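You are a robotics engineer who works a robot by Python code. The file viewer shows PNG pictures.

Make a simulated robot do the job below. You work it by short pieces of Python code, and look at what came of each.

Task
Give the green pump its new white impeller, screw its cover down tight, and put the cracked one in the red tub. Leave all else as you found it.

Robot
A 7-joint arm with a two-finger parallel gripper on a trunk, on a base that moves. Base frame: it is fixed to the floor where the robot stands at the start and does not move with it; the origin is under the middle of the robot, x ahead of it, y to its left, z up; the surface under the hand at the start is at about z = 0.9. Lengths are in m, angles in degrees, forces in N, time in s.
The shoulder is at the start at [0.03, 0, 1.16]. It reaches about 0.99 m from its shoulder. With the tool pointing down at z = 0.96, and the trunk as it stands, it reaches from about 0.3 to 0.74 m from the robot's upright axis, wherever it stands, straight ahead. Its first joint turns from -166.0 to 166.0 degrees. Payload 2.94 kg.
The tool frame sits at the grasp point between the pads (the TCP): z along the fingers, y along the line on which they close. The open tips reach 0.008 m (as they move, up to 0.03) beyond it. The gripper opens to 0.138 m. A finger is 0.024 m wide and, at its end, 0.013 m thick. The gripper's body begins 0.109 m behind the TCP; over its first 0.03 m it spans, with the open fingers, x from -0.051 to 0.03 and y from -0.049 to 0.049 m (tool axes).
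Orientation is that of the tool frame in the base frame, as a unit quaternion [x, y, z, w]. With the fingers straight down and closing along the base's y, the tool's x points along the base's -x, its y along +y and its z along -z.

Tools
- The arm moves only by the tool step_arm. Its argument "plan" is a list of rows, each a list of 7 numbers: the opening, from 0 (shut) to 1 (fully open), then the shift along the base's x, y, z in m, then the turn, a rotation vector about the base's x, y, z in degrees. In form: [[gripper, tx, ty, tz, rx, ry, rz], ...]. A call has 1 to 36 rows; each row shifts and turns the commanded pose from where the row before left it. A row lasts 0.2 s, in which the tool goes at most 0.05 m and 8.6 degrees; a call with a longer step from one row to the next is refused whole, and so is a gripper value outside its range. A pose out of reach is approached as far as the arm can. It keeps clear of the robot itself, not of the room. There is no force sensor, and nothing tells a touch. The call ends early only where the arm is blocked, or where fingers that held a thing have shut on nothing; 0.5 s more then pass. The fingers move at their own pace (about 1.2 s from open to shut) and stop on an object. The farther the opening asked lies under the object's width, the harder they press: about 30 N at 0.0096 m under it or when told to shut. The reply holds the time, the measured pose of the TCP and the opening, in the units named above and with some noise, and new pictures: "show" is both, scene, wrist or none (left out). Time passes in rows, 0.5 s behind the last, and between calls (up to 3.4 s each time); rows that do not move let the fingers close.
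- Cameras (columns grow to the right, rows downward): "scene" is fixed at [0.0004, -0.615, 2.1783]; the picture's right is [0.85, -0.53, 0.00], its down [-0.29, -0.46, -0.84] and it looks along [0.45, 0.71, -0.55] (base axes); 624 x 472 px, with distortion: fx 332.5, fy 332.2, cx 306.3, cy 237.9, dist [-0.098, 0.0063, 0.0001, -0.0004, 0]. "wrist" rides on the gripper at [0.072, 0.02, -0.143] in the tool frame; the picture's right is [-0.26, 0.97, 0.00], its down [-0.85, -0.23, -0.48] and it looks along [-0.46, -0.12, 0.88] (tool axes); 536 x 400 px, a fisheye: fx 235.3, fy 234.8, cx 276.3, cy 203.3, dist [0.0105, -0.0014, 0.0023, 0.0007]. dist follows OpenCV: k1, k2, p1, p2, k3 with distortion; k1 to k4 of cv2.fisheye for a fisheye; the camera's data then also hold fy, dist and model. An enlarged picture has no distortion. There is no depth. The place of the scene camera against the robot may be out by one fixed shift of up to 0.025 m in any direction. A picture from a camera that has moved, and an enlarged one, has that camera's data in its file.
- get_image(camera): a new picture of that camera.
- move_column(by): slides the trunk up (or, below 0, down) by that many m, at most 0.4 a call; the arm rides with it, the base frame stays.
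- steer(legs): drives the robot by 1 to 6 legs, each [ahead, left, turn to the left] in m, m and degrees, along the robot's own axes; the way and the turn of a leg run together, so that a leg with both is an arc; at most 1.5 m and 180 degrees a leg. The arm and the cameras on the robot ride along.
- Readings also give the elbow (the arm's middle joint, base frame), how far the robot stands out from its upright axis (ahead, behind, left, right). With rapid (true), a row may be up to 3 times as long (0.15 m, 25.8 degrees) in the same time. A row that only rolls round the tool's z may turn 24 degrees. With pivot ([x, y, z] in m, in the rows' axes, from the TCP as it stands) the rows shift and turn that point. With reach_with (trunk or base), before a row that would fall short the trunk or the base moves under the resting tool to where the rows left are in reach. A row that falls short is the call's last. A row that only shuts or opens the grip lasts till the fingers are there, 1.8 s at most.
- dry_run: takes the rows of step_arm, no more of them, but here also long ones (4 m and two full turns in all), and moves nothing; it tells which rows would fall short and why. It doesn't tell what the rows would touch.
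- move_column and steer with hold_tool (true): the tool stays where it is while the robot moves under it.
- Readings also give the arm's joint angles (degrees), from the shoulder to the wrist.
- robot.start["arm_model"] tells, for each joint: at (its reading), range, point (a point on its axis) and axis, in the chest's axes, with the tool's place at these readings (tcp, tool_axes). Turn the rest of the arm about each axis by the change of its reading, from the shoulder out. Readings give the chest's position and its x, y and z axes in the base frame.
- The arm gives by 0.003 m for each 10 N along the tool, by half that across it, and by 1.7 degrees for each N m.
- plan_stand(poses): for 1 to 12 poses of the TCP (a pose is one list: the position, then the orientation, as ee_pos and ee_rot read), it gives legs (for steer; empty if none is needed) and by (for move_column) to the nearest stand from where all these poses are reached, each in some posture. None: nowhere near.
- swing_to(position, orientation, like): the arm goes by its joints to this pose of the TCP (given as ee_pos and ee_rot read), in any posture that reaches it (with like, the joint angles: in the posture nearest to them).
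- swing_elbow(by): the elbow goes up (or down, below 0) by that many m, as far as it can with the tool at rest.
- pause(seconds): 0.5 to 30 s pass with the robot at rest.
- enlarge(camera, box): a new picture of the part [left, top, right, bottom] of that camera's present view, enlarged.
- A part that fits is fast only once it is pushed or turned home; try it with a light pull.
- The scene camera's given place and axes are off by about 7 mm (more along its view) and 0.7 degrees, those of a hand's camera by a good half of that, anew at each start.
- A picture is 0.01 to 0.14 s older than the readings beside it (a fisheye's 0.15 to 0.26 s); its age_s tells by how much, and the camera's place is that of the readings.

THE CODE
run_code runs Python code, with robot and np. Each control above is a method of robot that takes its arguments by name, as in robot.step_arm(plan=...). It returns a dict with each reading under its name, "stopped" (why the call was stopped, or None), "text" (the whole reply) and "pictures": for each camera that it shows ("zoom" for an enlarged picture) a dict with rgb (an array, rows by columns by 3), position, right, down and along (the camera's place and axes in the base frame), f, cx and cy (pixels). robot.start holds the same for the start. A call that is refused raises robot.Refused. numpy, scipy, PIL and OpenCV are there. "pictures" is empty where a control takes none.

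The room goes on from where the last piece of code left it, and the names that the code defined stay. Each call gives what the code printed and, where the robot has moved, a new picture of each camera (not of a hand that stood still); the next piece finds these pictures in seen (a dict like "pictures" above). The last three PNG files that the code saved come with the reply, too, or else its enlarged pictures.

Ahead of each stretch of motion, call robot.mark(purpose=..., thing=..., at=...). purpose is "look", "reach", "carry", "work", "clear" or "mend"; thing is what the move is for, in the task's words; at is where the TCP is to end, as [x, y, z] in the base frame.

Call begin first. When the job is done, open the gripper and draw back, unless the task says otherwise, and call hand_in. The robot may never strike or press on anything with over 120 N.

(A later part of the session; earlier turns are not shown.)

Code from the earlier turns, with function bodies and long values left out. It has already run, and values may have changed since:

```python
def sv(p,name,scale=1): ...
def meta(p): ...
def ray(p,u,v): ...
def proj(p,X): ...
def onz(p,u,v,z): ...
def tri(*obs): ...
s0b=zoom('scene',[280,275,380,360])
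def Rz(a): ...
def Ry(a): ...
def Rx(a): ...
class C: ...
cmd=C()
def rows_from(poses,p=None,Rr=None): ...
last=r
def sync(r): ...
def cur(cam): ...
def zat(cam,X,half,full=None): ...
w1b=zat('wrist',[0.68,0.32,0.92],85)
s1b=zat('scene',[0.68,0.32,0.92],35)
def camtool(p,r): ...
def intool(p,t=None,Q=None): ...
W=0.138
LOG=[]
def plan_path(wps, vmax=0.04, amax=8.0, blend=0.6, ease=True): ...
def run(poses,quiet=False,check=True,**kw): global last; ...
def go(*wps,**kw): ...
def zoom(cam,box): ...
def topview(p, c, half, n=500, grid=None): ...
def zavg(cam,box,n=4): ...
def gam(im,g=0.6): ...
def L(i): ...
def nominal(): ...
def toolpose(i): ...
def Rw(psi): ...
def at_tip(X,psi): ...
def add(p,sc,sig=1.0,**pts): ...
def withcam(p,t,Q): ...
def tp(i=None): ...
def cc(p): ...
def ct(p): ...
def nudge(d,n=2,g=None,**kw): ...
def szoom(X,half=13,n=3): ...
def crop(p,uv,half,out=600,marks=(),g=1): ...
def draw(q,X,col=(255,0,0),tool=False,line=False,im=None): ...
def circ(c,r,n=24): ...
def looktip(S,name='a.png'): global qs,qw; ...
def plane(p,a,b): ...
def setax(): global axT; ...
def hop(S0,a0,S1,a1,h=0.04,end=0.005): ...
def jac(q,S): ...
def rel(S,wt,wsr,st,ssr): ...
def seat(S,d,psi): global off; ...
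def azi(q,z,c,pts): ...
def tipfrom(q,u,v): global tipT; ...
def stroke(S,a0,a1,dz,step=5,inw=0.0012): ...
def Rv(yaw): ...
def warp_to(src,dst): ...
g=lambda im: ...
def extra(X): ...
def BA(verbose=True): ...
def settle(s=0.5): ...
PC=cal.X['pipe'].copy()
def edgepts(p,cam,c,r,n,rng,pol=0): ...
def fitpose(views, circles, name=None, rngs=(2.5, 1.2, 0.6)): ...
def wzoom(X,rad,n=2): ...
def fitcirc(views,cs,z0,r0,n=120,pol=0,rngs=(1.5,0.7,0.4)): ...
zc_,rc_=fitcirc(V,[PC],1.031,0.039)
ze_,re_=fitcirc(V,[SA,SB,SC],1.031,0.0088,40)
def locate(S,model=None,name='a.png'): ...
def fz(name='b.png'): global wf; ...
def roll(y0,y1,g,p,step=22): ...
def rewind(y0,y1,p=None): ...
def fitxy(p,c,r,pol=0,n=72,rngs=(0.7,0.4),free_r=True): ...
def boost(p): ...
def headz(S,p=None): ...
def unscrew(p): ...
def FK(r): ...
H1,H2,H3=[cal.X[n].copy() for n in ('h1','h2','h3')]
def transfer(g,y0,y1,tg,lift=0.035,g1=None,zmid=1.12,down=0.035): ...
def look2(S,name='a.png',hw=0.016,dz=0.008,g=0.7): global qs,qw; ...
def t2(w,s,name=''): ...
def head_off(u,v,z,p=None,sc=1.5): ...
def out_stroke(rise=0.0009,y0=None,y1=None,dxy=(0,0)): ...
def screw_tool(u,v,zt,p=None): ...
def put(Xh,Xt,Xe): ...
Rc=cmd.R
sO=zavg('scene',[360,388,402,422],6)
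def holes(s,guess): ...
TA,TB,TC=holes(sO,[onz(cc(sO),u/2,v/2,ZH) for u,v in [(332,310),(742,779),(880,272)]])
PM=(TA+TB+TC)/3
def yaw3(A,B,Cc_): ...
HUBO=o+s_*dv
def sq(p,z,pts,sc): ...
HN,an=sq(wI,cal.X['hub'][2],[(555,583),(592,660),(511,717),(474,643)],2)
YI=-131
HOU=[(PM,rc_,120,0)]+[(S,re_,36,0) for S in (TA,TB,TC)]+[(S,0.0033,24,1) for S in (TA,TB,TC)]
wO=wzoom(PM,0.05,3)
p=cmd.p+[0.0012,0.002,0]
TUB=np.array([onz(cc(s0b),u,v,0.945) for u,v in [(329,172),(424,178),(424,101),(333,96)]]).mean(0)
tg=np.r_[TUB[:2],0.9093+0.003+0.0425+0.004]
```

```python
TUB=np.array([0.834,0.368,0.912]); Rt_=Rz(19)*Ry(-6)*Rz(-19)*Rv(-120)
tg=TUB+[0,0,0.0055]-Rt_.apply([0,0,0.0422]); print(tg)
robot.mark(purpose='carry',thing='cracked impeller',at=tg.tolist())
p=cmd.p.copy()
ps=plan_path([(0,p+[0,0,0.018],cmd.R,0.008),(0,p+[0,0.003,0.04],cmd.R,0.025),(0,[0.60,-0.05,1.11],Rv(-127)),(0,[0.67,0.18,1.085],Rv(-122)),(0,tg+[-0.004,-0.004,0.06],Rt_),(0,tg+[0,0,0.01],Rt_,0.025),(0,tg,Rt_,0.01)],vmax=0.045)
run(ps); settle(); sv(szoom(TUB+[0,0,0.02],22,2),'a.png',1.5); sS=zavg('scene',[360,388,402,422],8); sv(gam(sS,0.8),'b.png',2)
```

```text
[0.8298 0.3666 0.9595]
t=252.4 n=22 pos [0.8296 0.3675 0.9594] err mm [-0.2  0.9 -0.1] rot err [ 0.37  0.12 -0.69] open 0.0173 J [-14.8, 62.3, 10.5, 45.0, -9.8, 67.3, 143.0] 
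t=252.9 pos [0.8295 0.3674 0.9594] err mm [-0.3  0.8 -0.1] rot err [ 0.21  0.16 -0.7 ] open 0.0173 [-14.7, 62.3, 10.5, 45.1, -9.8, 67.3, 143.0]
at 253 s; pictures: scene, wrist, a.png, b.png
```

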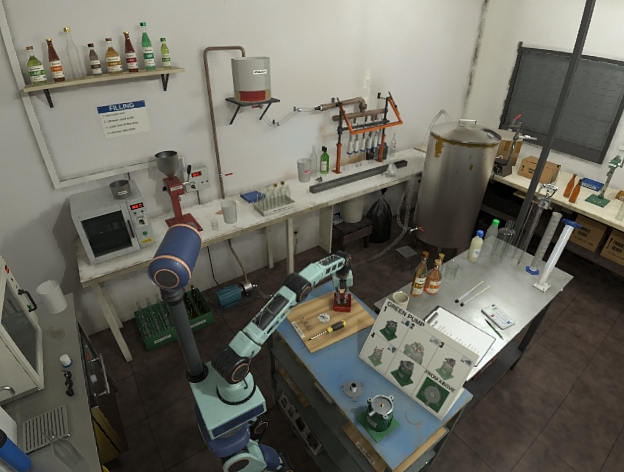

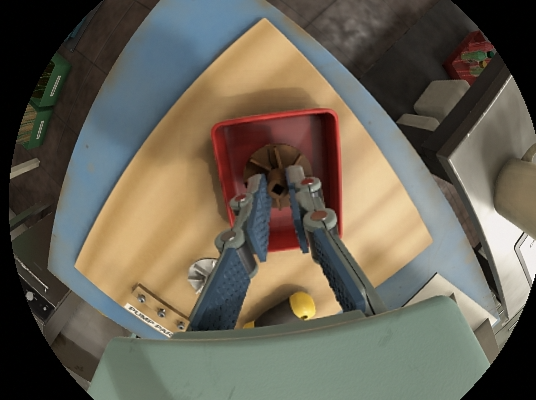

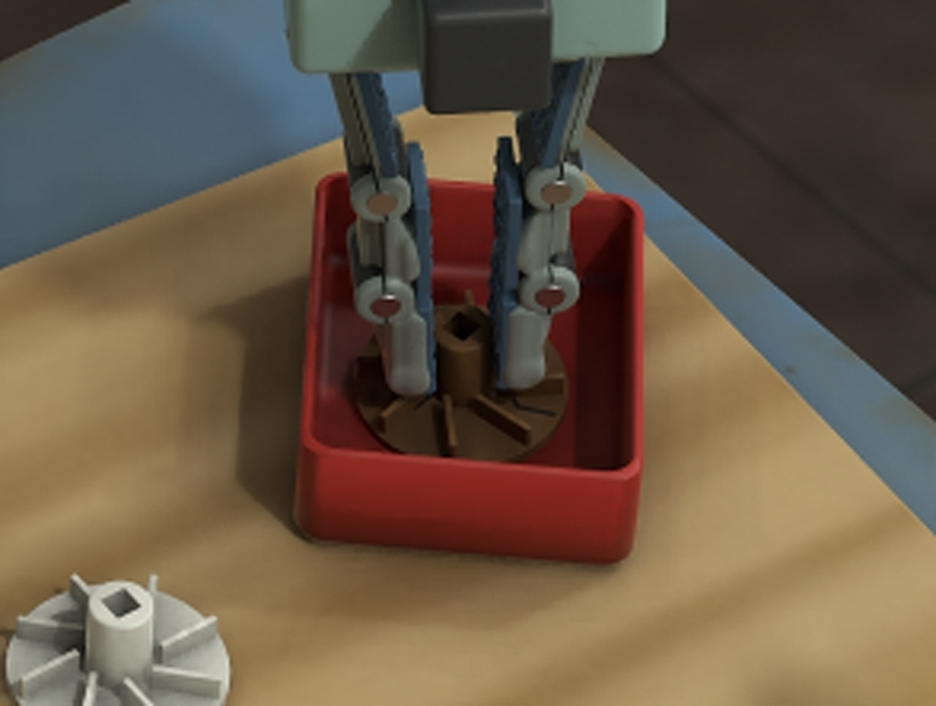

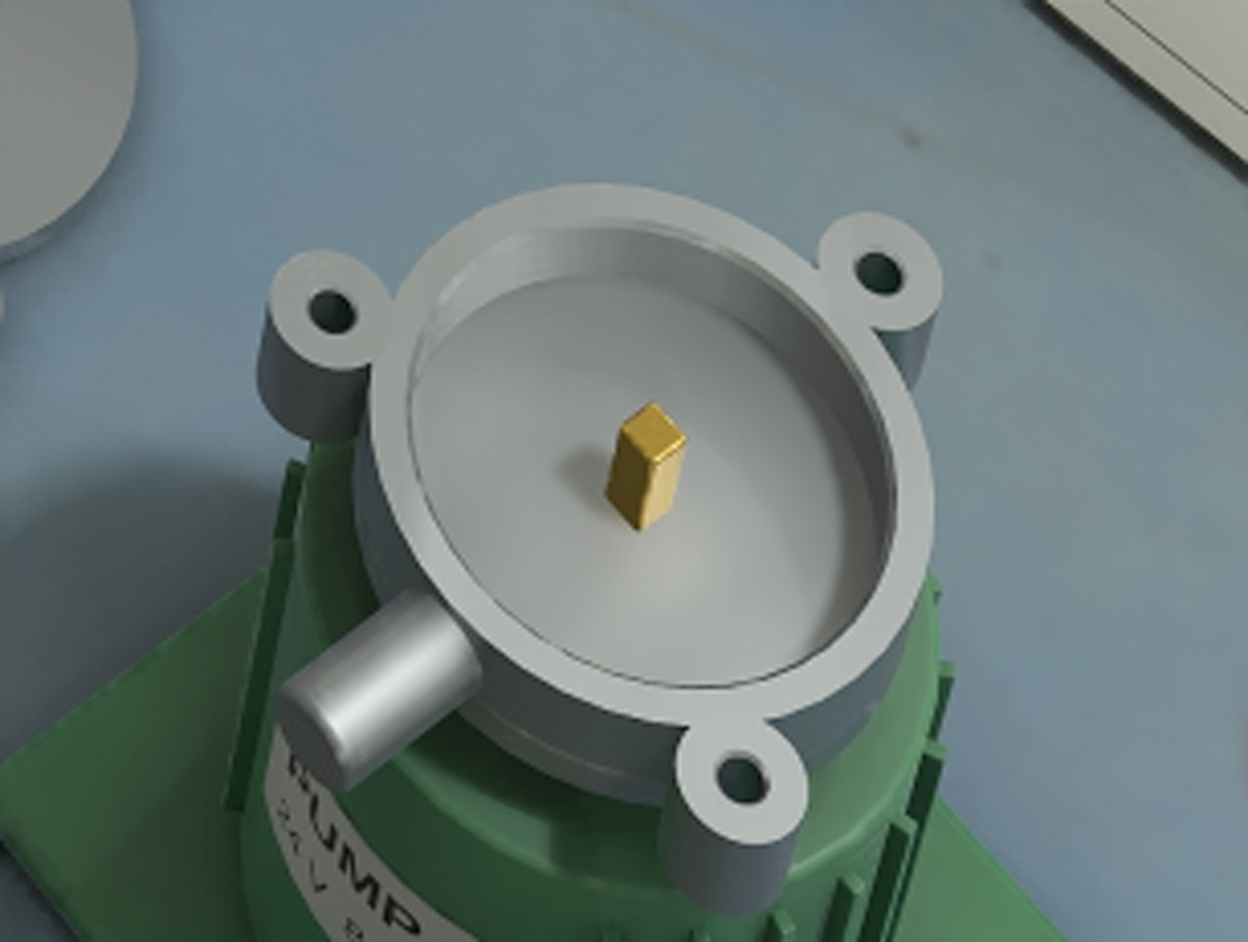

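```python
o,dv=ray(cc(sS),653.5/2,432/2); s_=((PM-o)[:2]@dv[:2])/(dv[:2]@dv[:2]); SH=o+s_*dv; print('shaft top',SH)
sq(sS,SH[2],[(653,402),(687,437),(654,463),(621,428)],2)
p=cmd.p-[0,0,0.0018]
robot.mark(purpose='clear',thing='cracked impeller',at=(p+[0,0,0.04]).tolist())
run([(0,p,cmd.R),(0.03/W,p,cmd.R)])
YN=-122
tg=np.array([0.7,0.3385,0.9525])
robot.mark(purpose='reach',thing='new white impeller',at=tg.tolist())
run(plan_path([(0.03/W,p+[-0.003,-0.001,0.035],cmd.R,0.025),(0.03/W,[0.77,0.355,1.005],Rv(YN)),(0.03/W,tg+[0,0,0.035],Rv(YN),0.03),(0.03/W,tg+[0,0,0.008],Rv(YN),0.02),(0.03/W,tg,Rv(YN),0.01)])); settle()
look2(HN-[0,0,0.008],hw=0.034,dz=0,g=1)
```

```text
shaft top [ 0.5721 -0.2093  1.0303]
centre [ 0.5721 -0.2094  1.0303] side 6.37 yaw 3.86
t=253.6 n=2 pos [0.8299 0.3651 0.956 ] err mm [ 0.1 -1.5 -1.7] rot err [ 0.31  0.22 -0.69] open 0.0299 J [-14.7, 62.4, 10.5, 45.2, -9.8, 67.1, 142.9] 
t=255.9 n=9 pos [0.6997 0.3377 0.9516] err mm [-0.3 -0.8 -0.9] rot err [ 0.16 -0.04 -0.77] open 0.0299 J [-12.9, 43.3, 11.2, 83.0, -9.2, 54.5, 149.1] 
t=256.4 pos [0.6997 0.3375 0.9514] err mm [-0.3 -1.  -1.1] rot err [ 0.16 -0.04 -0.77] open 0.0299 [-12.8, 43.3, 11.2, 83.1, -9.2, 54.5, 149.1]
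at 256 s; pictures: scene, wrist, a.png
```

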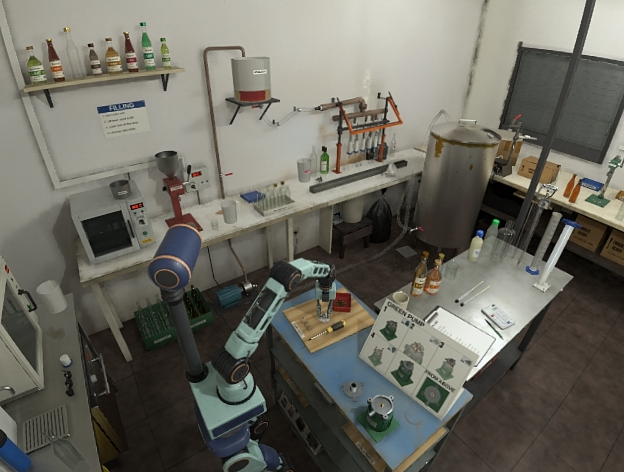

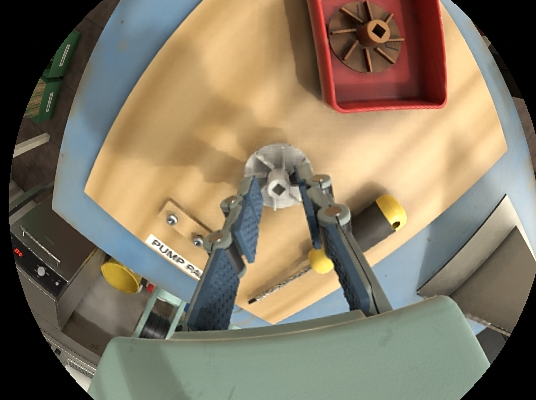

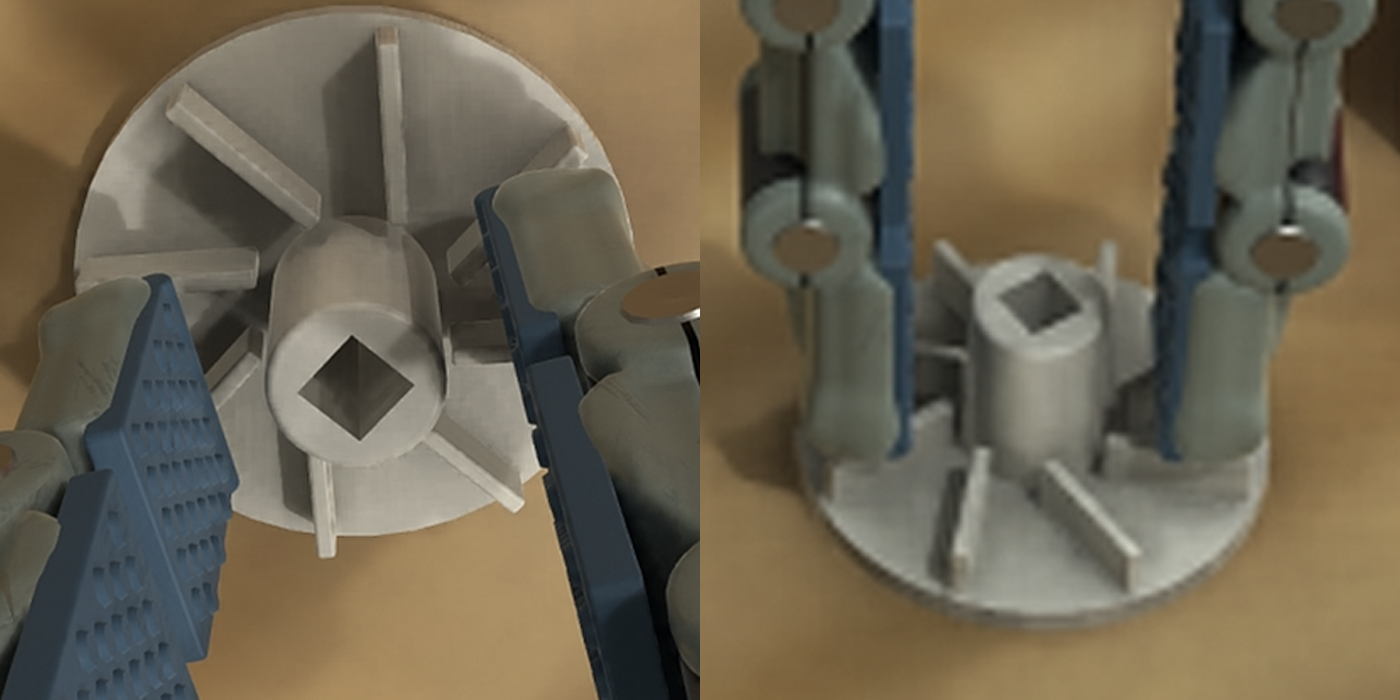

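```python
Xn=t2((356,388),(340,301),'hub'); _,an=sq(qw,Xn[2],[(353,334),(416,384),(360,442),(297,393)],1)
t,Q=tp(); hubT=Q.inv().apply(Xn-t); hubT[1]=0
sv(wzoom(H2,0.06),'c.png',1.5)
p=cmd.p.copy(); YS=YN+(3.9-an); print(YS)
tg=SH+[0,0,0.004+0.0253]-Rv(YS).apply(hubT)+[0,0,0.001]
robot.mark(purpose='carry',thing='new white impeller',at=(tg-[0,0,0.021]).tolist())
run([(0,p,cmd.R)]); assert 0.015<last['opening']<0.019
ps=plan_path([(0,p+[0,0,0.03],cmd.R,0.02),(0,[0.675,0.27,1.04],cmd.R),(0,[0.625,0.08,1.10],Rv(YS)),(0,tg+[0.003,0.03,0.03],Rv(YS)),(0,tg+[0,0,0.012],Rv(YS),0.025),(0,tg,Rv(YS),0.012)],vmax=0.045)
run(ps); settle(); locate(PM,HOU,'b.png'); look2(SH+[0,0,0.015],hw=0.042,dz=0,g=1)
```

```text
hub [0.6996 0.3382 0.935 ] [0.001, 0.001] tool mm [ 1.  -0.6 17.1]
centre [0.7004 0.3374 0.935 ] side 7.85 yaw 1.4
-119.50365848996854
t=257.1 n=1 pos [0.6997 0.3375 0.9513] err mm [-0.3 -1.  -1.2] rot err [ 0.16 -0.04 -0.77] open 0.0166 J [-12.8, 43.3, 11.2, 83.1, -9.2, 54.5, 149.1] 
t=261.2 n=18 pos [ 0.5724 -0.2097  1.0792] err mm [0.8 0.5 1.5] rot err [ 0.21 -0.14 -1.01] open 0.0166 J [41.0, 29.3, 1.1, 84.0, -0.4, 66.8, 80.5] 
t=261.7 pos [ 0.5723 -0.2097  1.079 ] err mm [0.7 0.5 1.3] rot err [ 0.21 -0.14 -1.01] open 0.0166 [41.0, 29.3, 1.1, 84.0, -0.4, 66.8, 80.5]
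fit d [-1.44  0.52 -0.79 -1.35  0.92  0.66] inliers 151 / 213 rms 0.26
S in tool mm [ 1.07  0.33 47.8 ] gap 19.49 world offset of tips [-0.85 -0.8 ] act-cmd [-0.4  0.1  1.1]
at 262 s; pictures: scene, wrist, c.png, b.png, a.png
```

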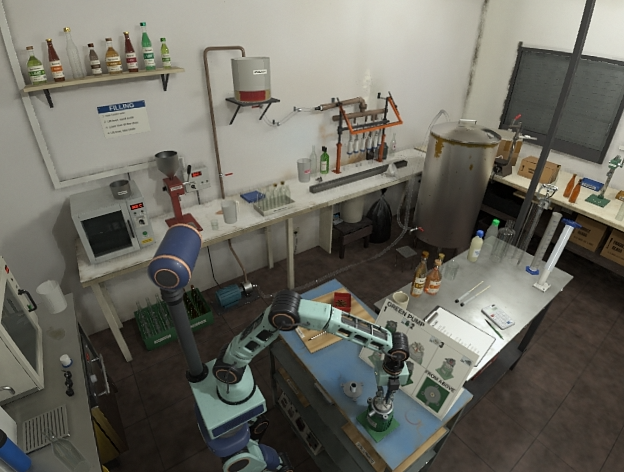

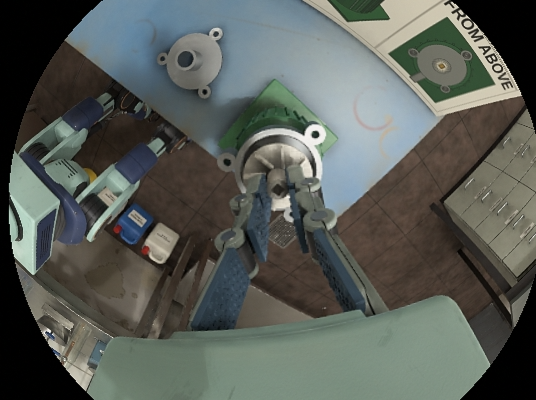

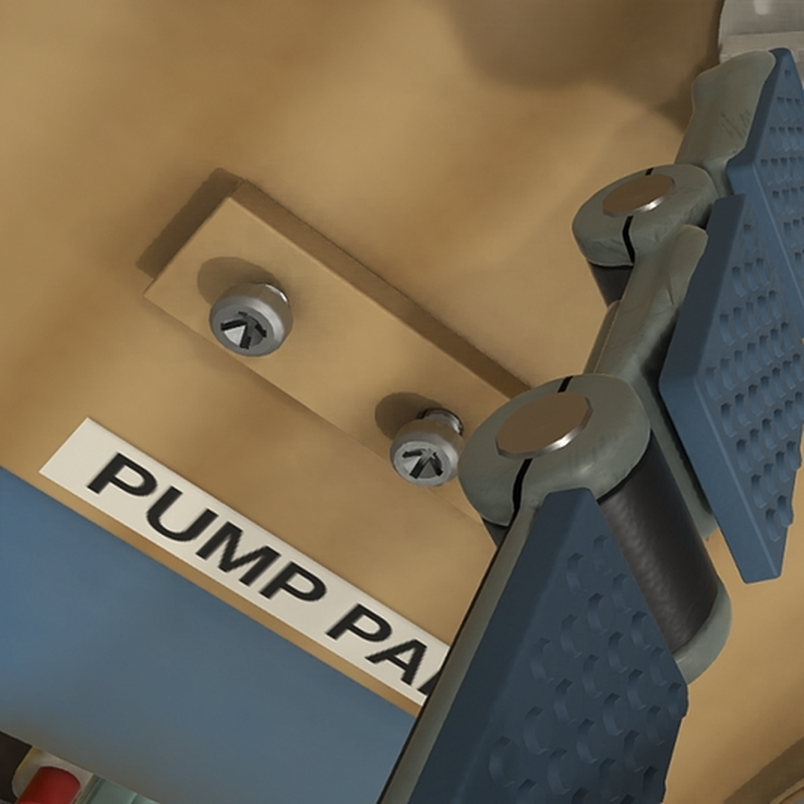

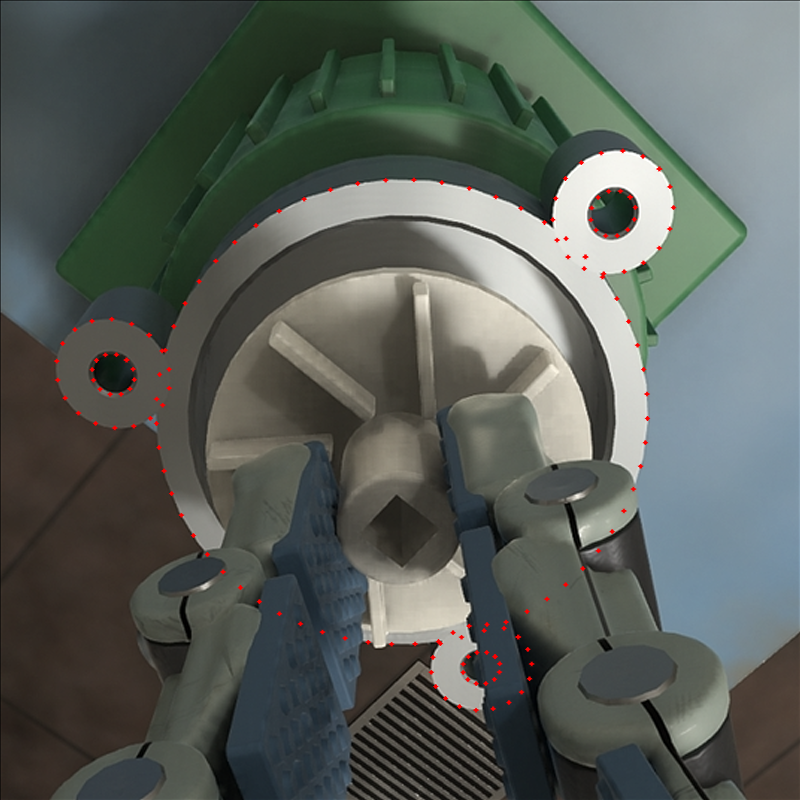

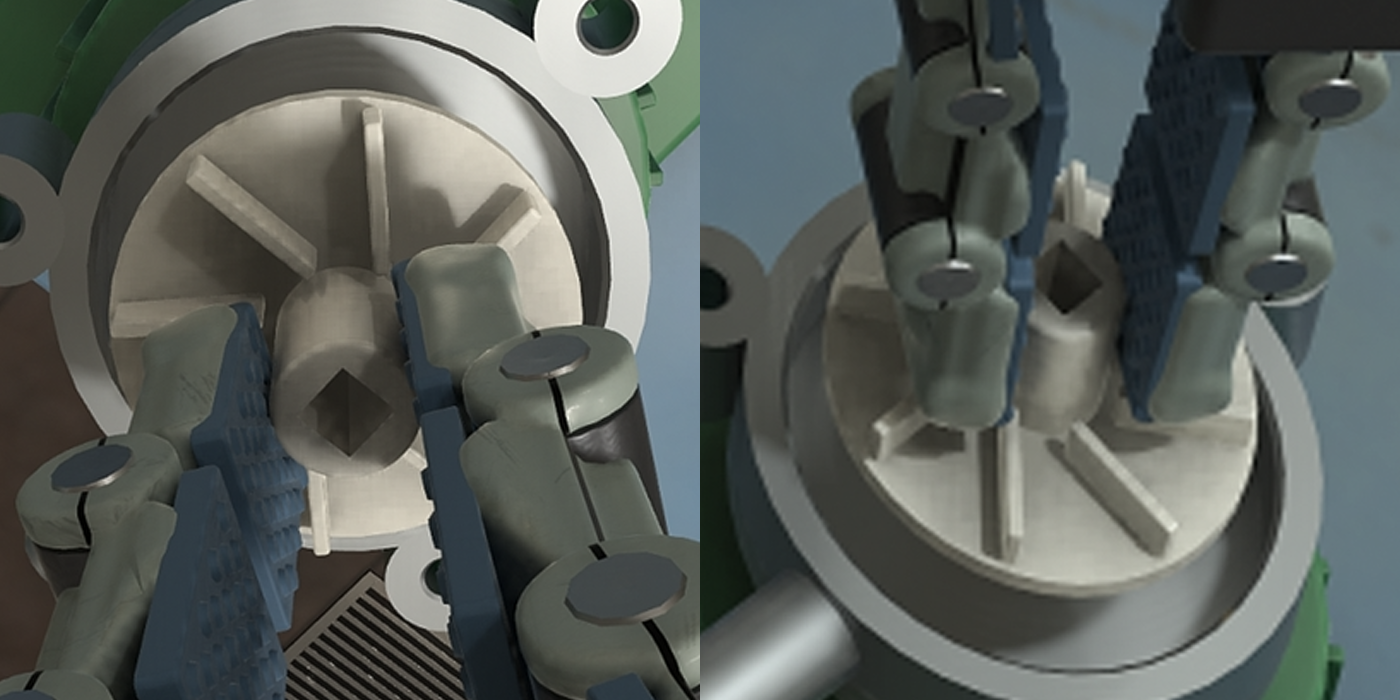

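```python
Xn=t2((346,412),(369,276),'hub'); sq(qw,Xn[2],[(343,367),(393,409),(349,457),(299,416)],1); sq(qs,Xn[2],[(369,240),(405,281),(367,313),(336,270)],1)
zd=Xn[2]-0.0235
Dw,r1,n1=fitxy(qw,np.r_[Xn[:2],zd],0.02915,-1,120,rngs=(1.2,0.6)); Ds,r2,n2=fitxy(qs,np.r_[Xn[:2],zd],0.02915,-1,120,rngs=(1.2,0.6)); print(Dw,r1,n1,Ds,r2,n2)
print((Xn-SH)*1000,(Dw-SH)*1000,(Ds-SH)*1000)
def vaz(q,z,a,b,sc=1): d=onz(cc(q),a[0]/sc,a[1]/sc,z)-onz(cc(q),b[0]/sc,b[1]/sc,z); return round(np.degrees(np.arctan2(d[1],d[0]))%45,1)
print('new vanes',vaz(qw,zd+.007,(373,124),(381,272)),vaz(qs,zd+.007,(378,425),(471,531)),'old',vaz(sO,1.022,(674,538),(762,645),2),vaz(sO,1.022,(610,524),(610,650),2),vaz(sO,1.022,(716,509),(842,538),2))
```

```text
hub [ 0.5721 -0.2091  1.063 ] [0.0004, 0.0004] tool mm [ 1.3  0.2 15.9]
centre [ 0.5718 -0.2088  1.063 ] side 7.51 yaw 3.55
centre [ 0.5723 -0.2093  1.063 ] side 6.94 yaw 1.84
[ 0.5717 -0.2089  1.0395] 0.028976553978665904 54 [ 0.5717 -0.2088  1.0395] 0.028999301316556144 61
[-0.0314  0.232  32.6757] [-0.4462  0.4389  9.1757] [-0.4016  0.4408  9.1757]
new vanes 3.1 1.4 old 44.6 2.1 44.4
at 262 s; pictures: none, as the robot has not moved
```

```python
p=cmd.p+[0.0003,-0.0003,0]
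run([(0,p-[0,0,z_],cmd.R) for z_ in (0.004,0.0065,0.009,0.0115,0.014)]); settle(); locate(PM,HOU,None); look2(SH+[0,0,0.005],hw=0.042,dz=0,g=1)
```

```text
t=262.9 n=5 pos [ 0.5724 -0.2107  1.0621] err mm [ 0.5 -0.2 -1.6] rot err [ 0.31 -0.08 -1.01] open 0.0166 J [41.0, 30.3, 0.9, 85.2, -0.3, 64.7, 80.4] 
t=263.4 pos [ 0.5724 -0.2107  1.0623] err mm [ 0.5 -0.2 -1.4] rot err [ 0.21 -0.14 -1.01] open 0.0166 [41.0, 30.2, 0.9, 85.2, -0.3, 64.6, 80.4]
fit d [-1.1   0.78  0.11 -1.66  1.23 -0.23] inliers 162 / 213 rms 0.32
S in tool mm [ 1.5  -0.08 31.86] gap 3.55 world offset of tips [-0.7  -1.34] act-cmd [-0.6 -0.2 -0.8]
at 263 s; pictures: scene, wrist, a.png
```

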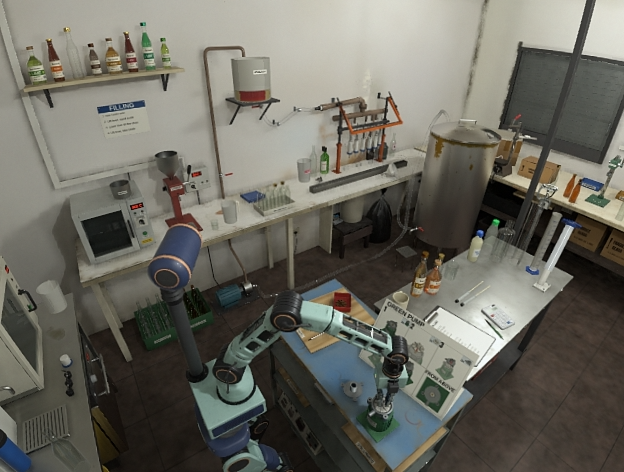

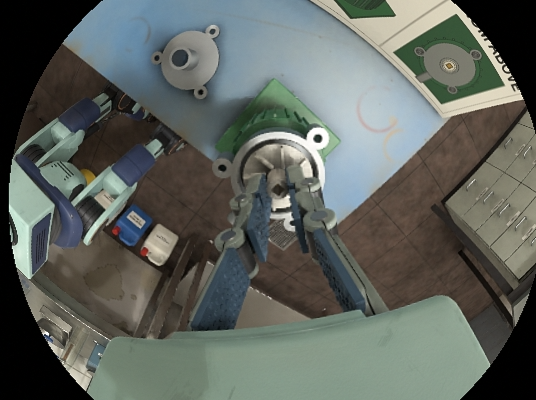

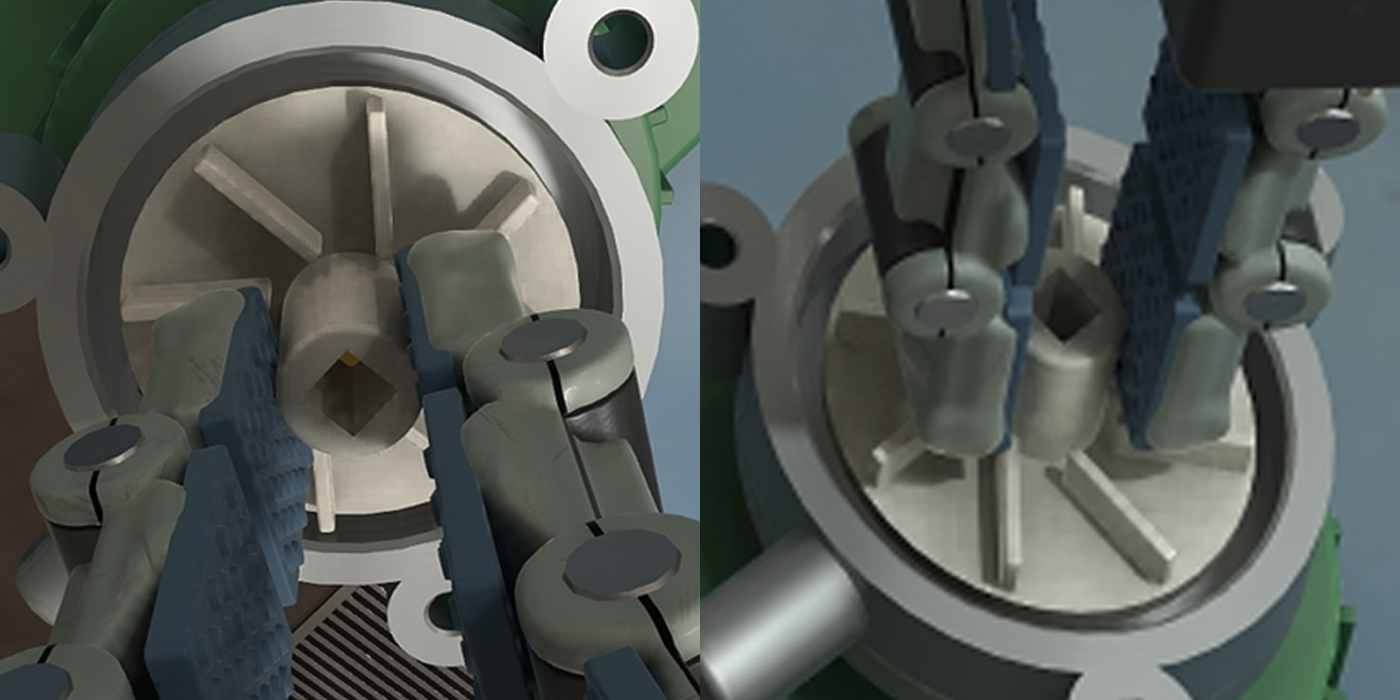

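```python
p=cmd.p.copy()
robot.mark(purpose='work',thing='new white impeller',at=(p-[0,0,0.008]).tolist())
run([(0,p-[0,0,z_],cmd.R) for z_ in (0.004,0.008,0.011,0.0135,0.015)]); settle(); locate(PM,HOU,None); look2(SH+[0,0,0.005],hw=0.042,dz=0,g=1)
def give(): print('give mm',((np.array(last['ee_pos'])-FK(last))*1000).round(1))
give()
```

```text
t=264.5 n=5 pos [ 0.5731 -0.2104  1.0547] err mm [1.2 0.1 6. ] rot err [ 0.17 -0.3  -1.01] open 0.0166 J [41.0, 30.8, 0.9, 85.8, -0.1, 63.4, 80.1] 
t=265.0 pos [ 0.5731 -0.2104  1.0547] err mm [1.2 0.1 6. ] rot err [ 0.17 -0.3  -1.01] open 0.0166 [41.0, 30.8, 0.9, 85.8, -0.1, 63.4, 80.1]
fit d [-0.96  0.45 -0.01 -1.2   0.84  0.49] inliers 159 / 216 rms 0.26
S in tool mm [ 1.53 -0.11 23.66] gap -4.65 world offset of tips [-0.66 -1.37] act-cmd [-0.6 -0.2  6. ]
give mm [ 0.6 -1.3 -0.2]
at 265 s; pictures: scene, wrist, a.png
```

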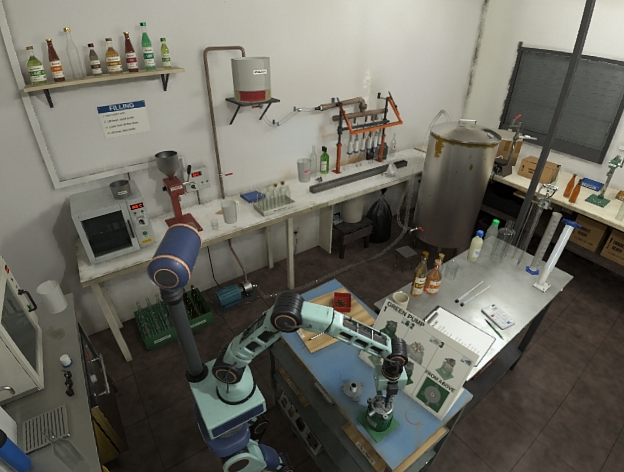

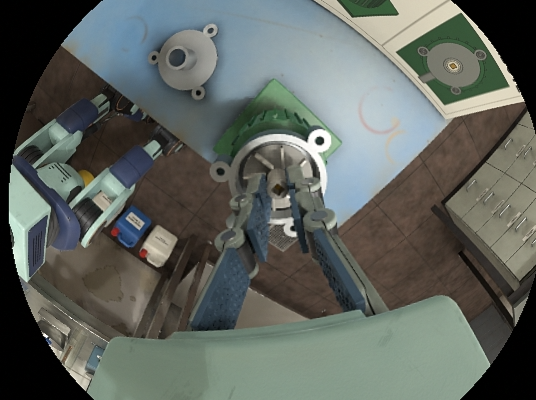

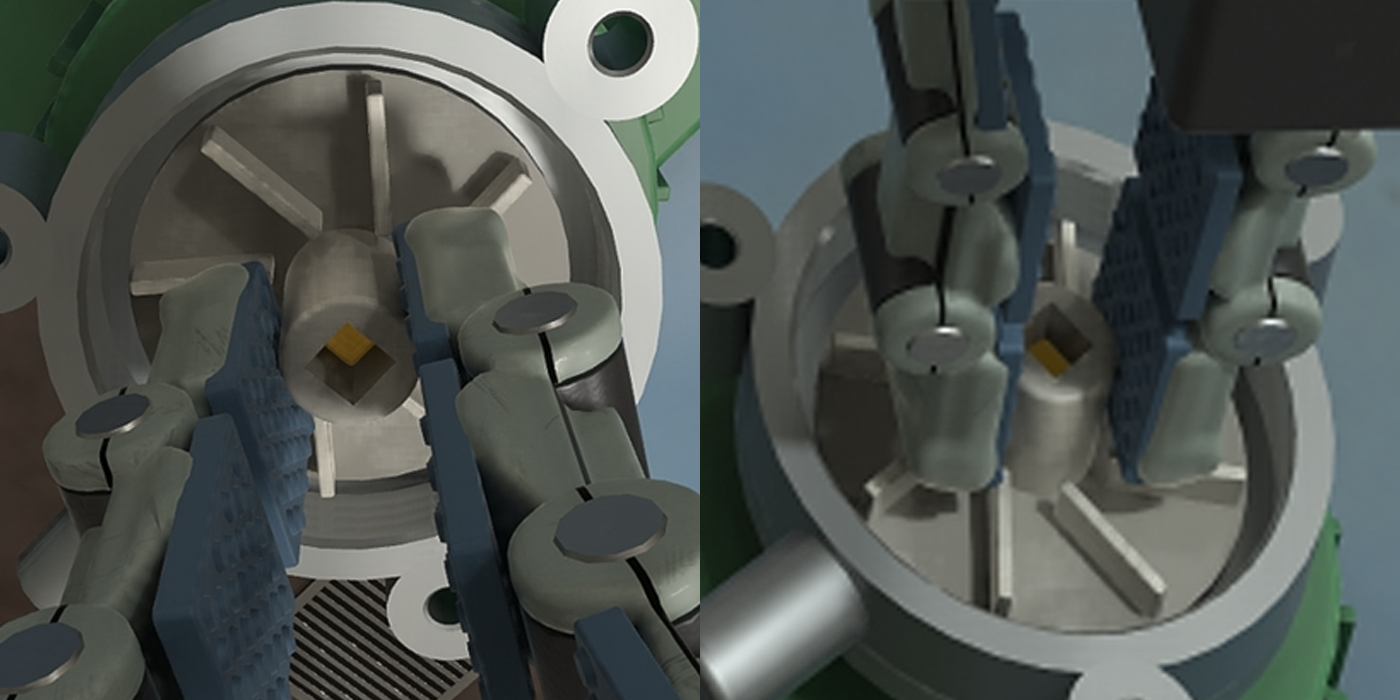

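```python
t2((350,364),(358,343),'hub')
p=cmd.p.copy()
run([(0,p+[0,0,z_],cmd.R) for z_ in (0.005,0.0075,0.009)]); settle(); locate(PM,HOU,None); look2(SH+[0,0,0.005],hw=0.042,dz=0,g=1)
```

```text
hub [ 0.572  -0.2099  1.0382] [0.0004, 0.0004] tool mm [ 0.9  0.2 16.5]
t=265.9 n=3 pos [ 0.5706 -0.2092  1.0562] err mm [-1.3  1.3 -1.5] rot err [ 0.27 -0.24 -1.06] open 0.0166 J [41.1, 30.4, 0.8, 86.0, 0.1, 63.6, 80.0] 
t=266.4 pos [ 0.5706 -0.2092  1.0563] err mm [-1.3  1.3 -1.4] rot err [ 0.27 -0.24 -1.06] open 0.0166 [41.1, 30.4, 0.8, 86.0, 0.1, 63.6, 80.0]
fit d [ 0.41  0.29 -1.12 -0.61  0.56  0.23] inliers 159 / 217 rms 0.28
S in tool mm [ 1.57 -0.07 25.54] gap -2.77 world offset of tips [-0.73 -1.38] act-cmd [-0.7 -0.3 -1.1]
at 266 s; pictures: scene, wrist, a.png
```

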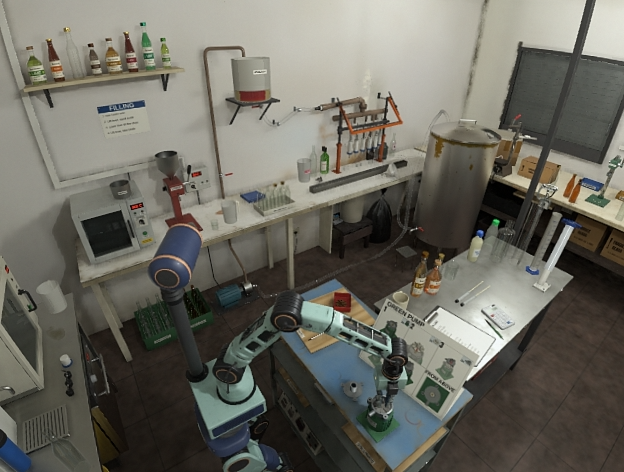

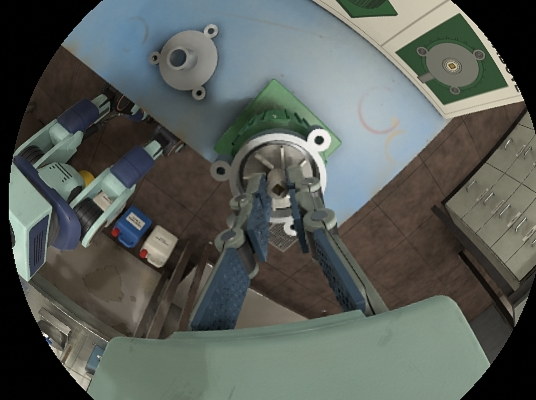

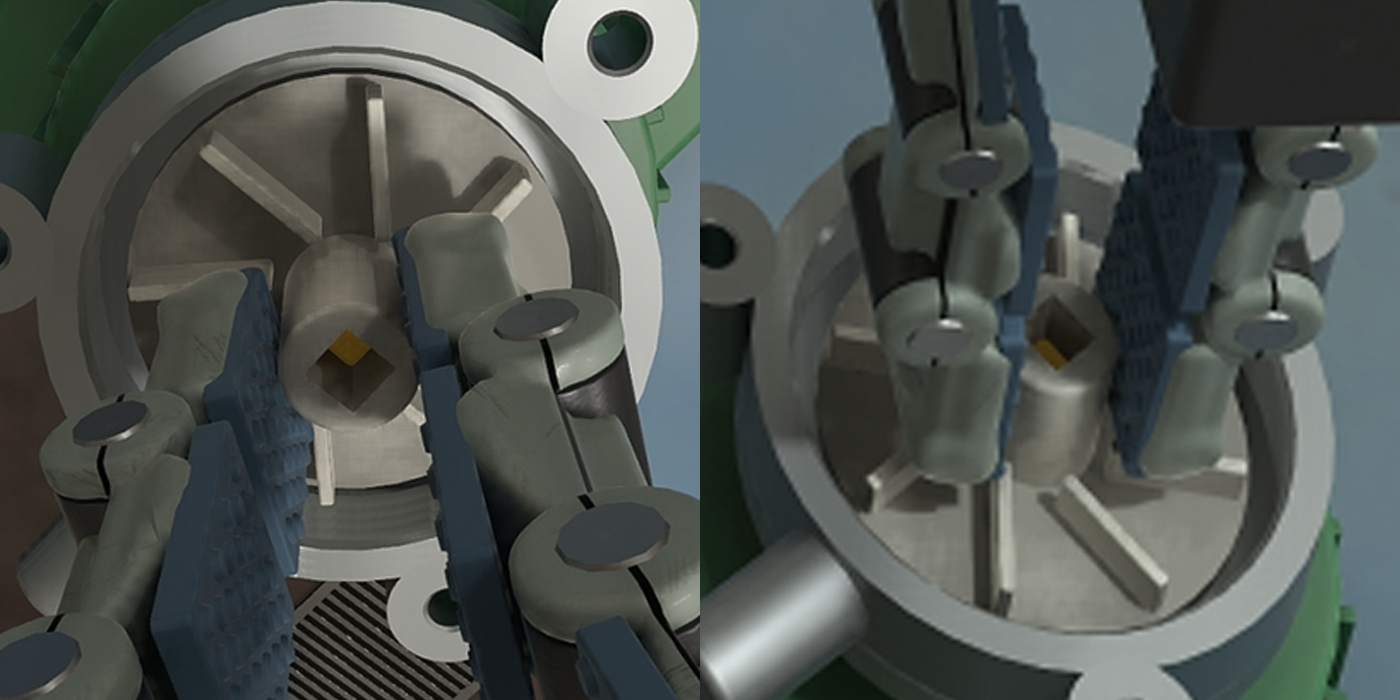

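```python
def onaxis(p,u,v):
    o,dv=ray(cc(p),u,v); s_=((PM-o)[:2]@dv[:2])/(dv[:2]@dv[:2]); return o+s_*dv
# floor from the shaft's edges
for top,bot in [((654,463),(639,532)),((621,428),(603,496))]:
    T=onz(cc(sS),top[0]/2,top[1]/2,SH[2]); o,dv=ray(cc(sS),bot[0]/2,bot[1]/2); s_=((T-o)[:2]@dv[:2])/(dv[:2]@dv[:2]); print('floor',o+s_*dv)
print('old disc'); fitcirc([sO],[PM],1.0155,0.029,120,1); fitcirc([wO],[PM],1.0155,0.029,120,1)
q=crop(wO,proj(cc(wO),SH+[0,0,0.005])[0],wO['f']*0.042/np.linalg.norm(SH-cc(wO)['position']),700,g=0.6); qO=q
sv(np.hstack([q['rgb'],qw['rgb']]),'a.png')
for l in LOG:
    if 245<l['r']['time']<248: print(l['r']['time'],l['p'],l['r']['ee_pos'])
```

```text
floor [ 0.5692 -0.2128  1.0129]
floor [ 0.5685 -0.2062  1.0129]
old disc
z,r mm [1015.51   29.26] 59 66
z,r mm [1013.88   29.45] 54 72
245.5 [ 0.5721 -0.2097  1.0565] [0.5714, -0.211, 1.0545]
247.2 [ 0.5733 -0.2077  1.0655] [0.5716, -0.2088, 1.0639]
247.7 [ 0.5733 -0.2077  1.0655] [0.5713, -0.2088, 1.0641]
at 266 s; pictures: a.png
```

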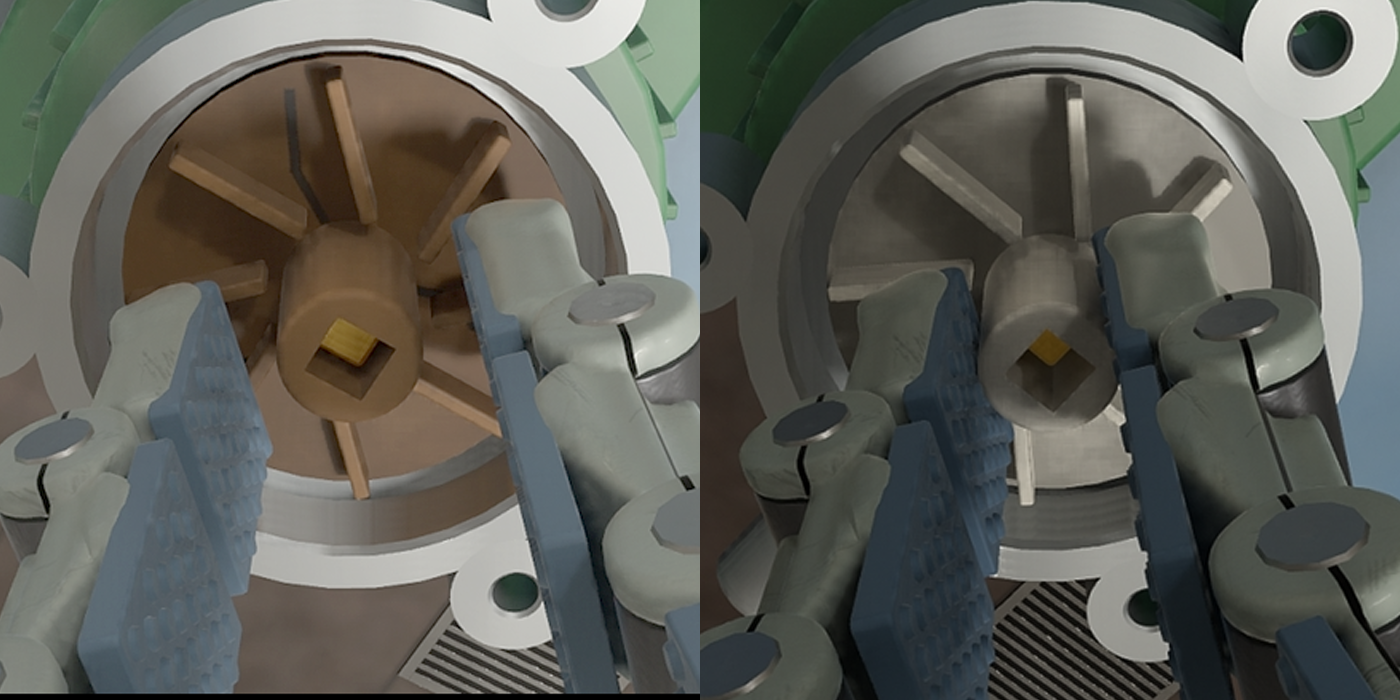

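```python
print(tri((cc(qO),350,358),(cc(sO),661/2,397/2)))
xy=cmd.p[:2]+[0.0002,0.0004]; ZS=1.0547
robot.mark(purpose='work',thing='new white impeller',at=[*xy,ZS])
run([(0,np.r_[xy,ZS+z_],cmd.R) for z_ in (0.012,0.020,0.024,0.024,0.020,0.016,0.011,0.005,0,-0.004,-0.008,-0.011)]); settle(); locate(PM,HOU,None); look2(SH+[0,0,0.005],'b.png',hw=0.042,dz=0,g=1)
```

```text
(array([ 0.5724, -0.209 ,  1.0384]), [0.0001, 0.0001])
t=269.1 n=12 pos [ 0.5718 -0.2101  1.0539] err mm [-0.3 -0.  10.2] rot err [-0.17 -0.63 -1.01] open 0.0166 J [40.5, 30.7, 0.2, 86.3, 0.2, 62.6, 80.0] 
t=269.6 pos [ 0.5718 -0.2101  1.0538] err mm [-0.3 -0.  10.1] rot err [-0.22 -0.53 -1.01] open 0.0166 [40.5, 30.7, 0.2, 86.3, 0.1, 62.6, 80.0]
fit d [-0.42  0.71 -0.9  -1.47  0.48 -0.33] inliers 160 / 218 rms 0.27
S in tool mm [ 1.61 -0.06 22.58] gap -5.73 world offset of tips [-0.72 -1.43] act-cmd [-1.  -0.5  9.9]
at 270 s; pictures: scene, wrist, b.png
```

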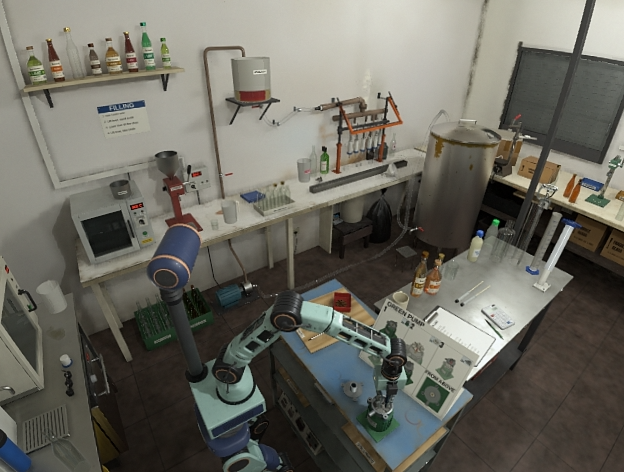

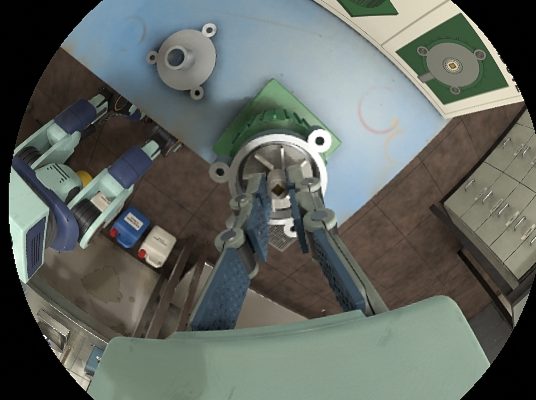

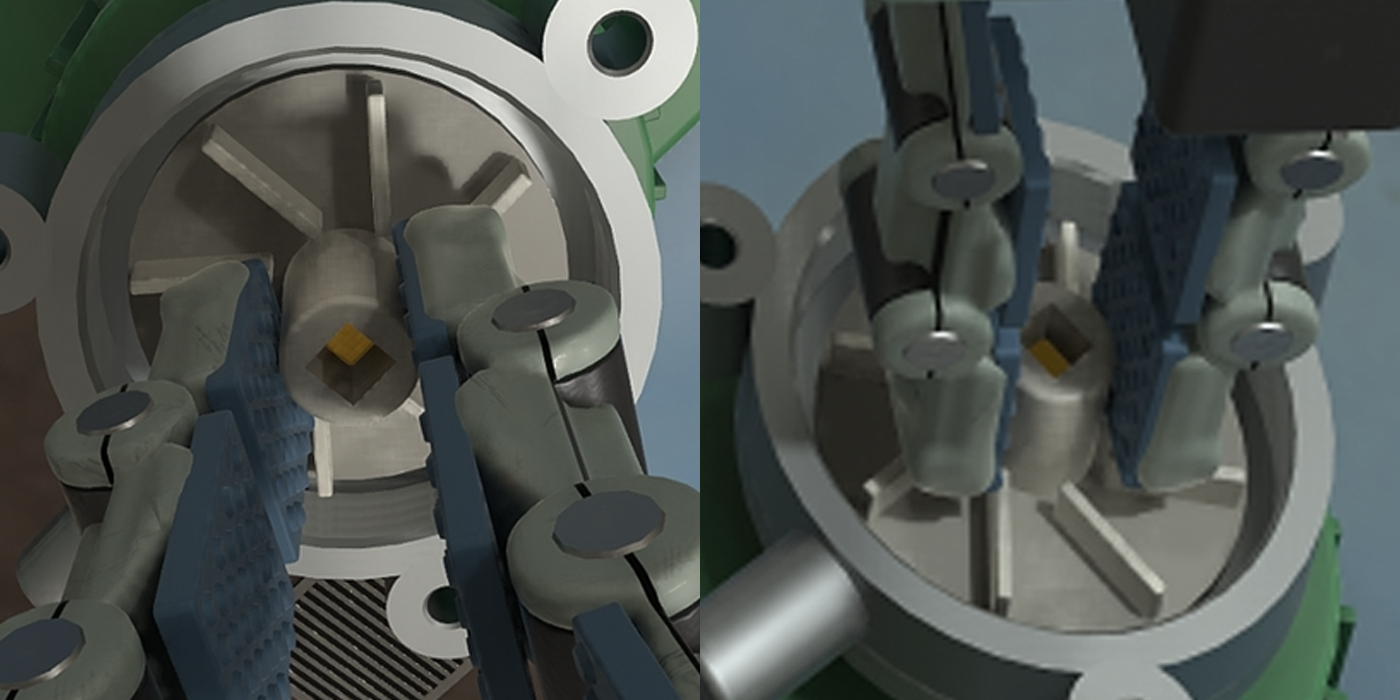

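```python
run([(0,np.r_[xy,1.0538+z_],cmd.R) for z_ in (-0.003,0.001,0.0025)]); settle(); locate(PM,HOU,None); look2(SH+[0,0,0.005],'b.png',hw=0.042,dz=0,g=1)
```

```text
t=270.3 n=3 pos [ 0.572  -0.2103  1.054 ] err mm [-0.1 -0.2 -2.3] rot err [ 0.06 -0.1  -1.16] open 0.0166 J [40.5, 30.6, 0.1, 86.1, 0.2, 63.2, 79.9] 
t=270.8 pos [ 0.572  -0.2103  1.054 ] err mm [-0.1 -0.2 -2.3] rot err [ 0.21 -0.14 -1.16] open 0.0166 [40.5, 30.7, 0.1, 86.0, 0.3, 63.3, 79.9]
fit d [ 0.3   0.9  -0.24 -1.38  0.67  0.84] inliers 165 / 221 rms 0.3
S in tool mm [ 1.65 -0.16 22.75] gap -5.56 world offset of tips [-0.69 -1.48] act-cmd [-0.8 -0.8 -2.5]
at 271 s; pictures: scene, wrist, b.png
```

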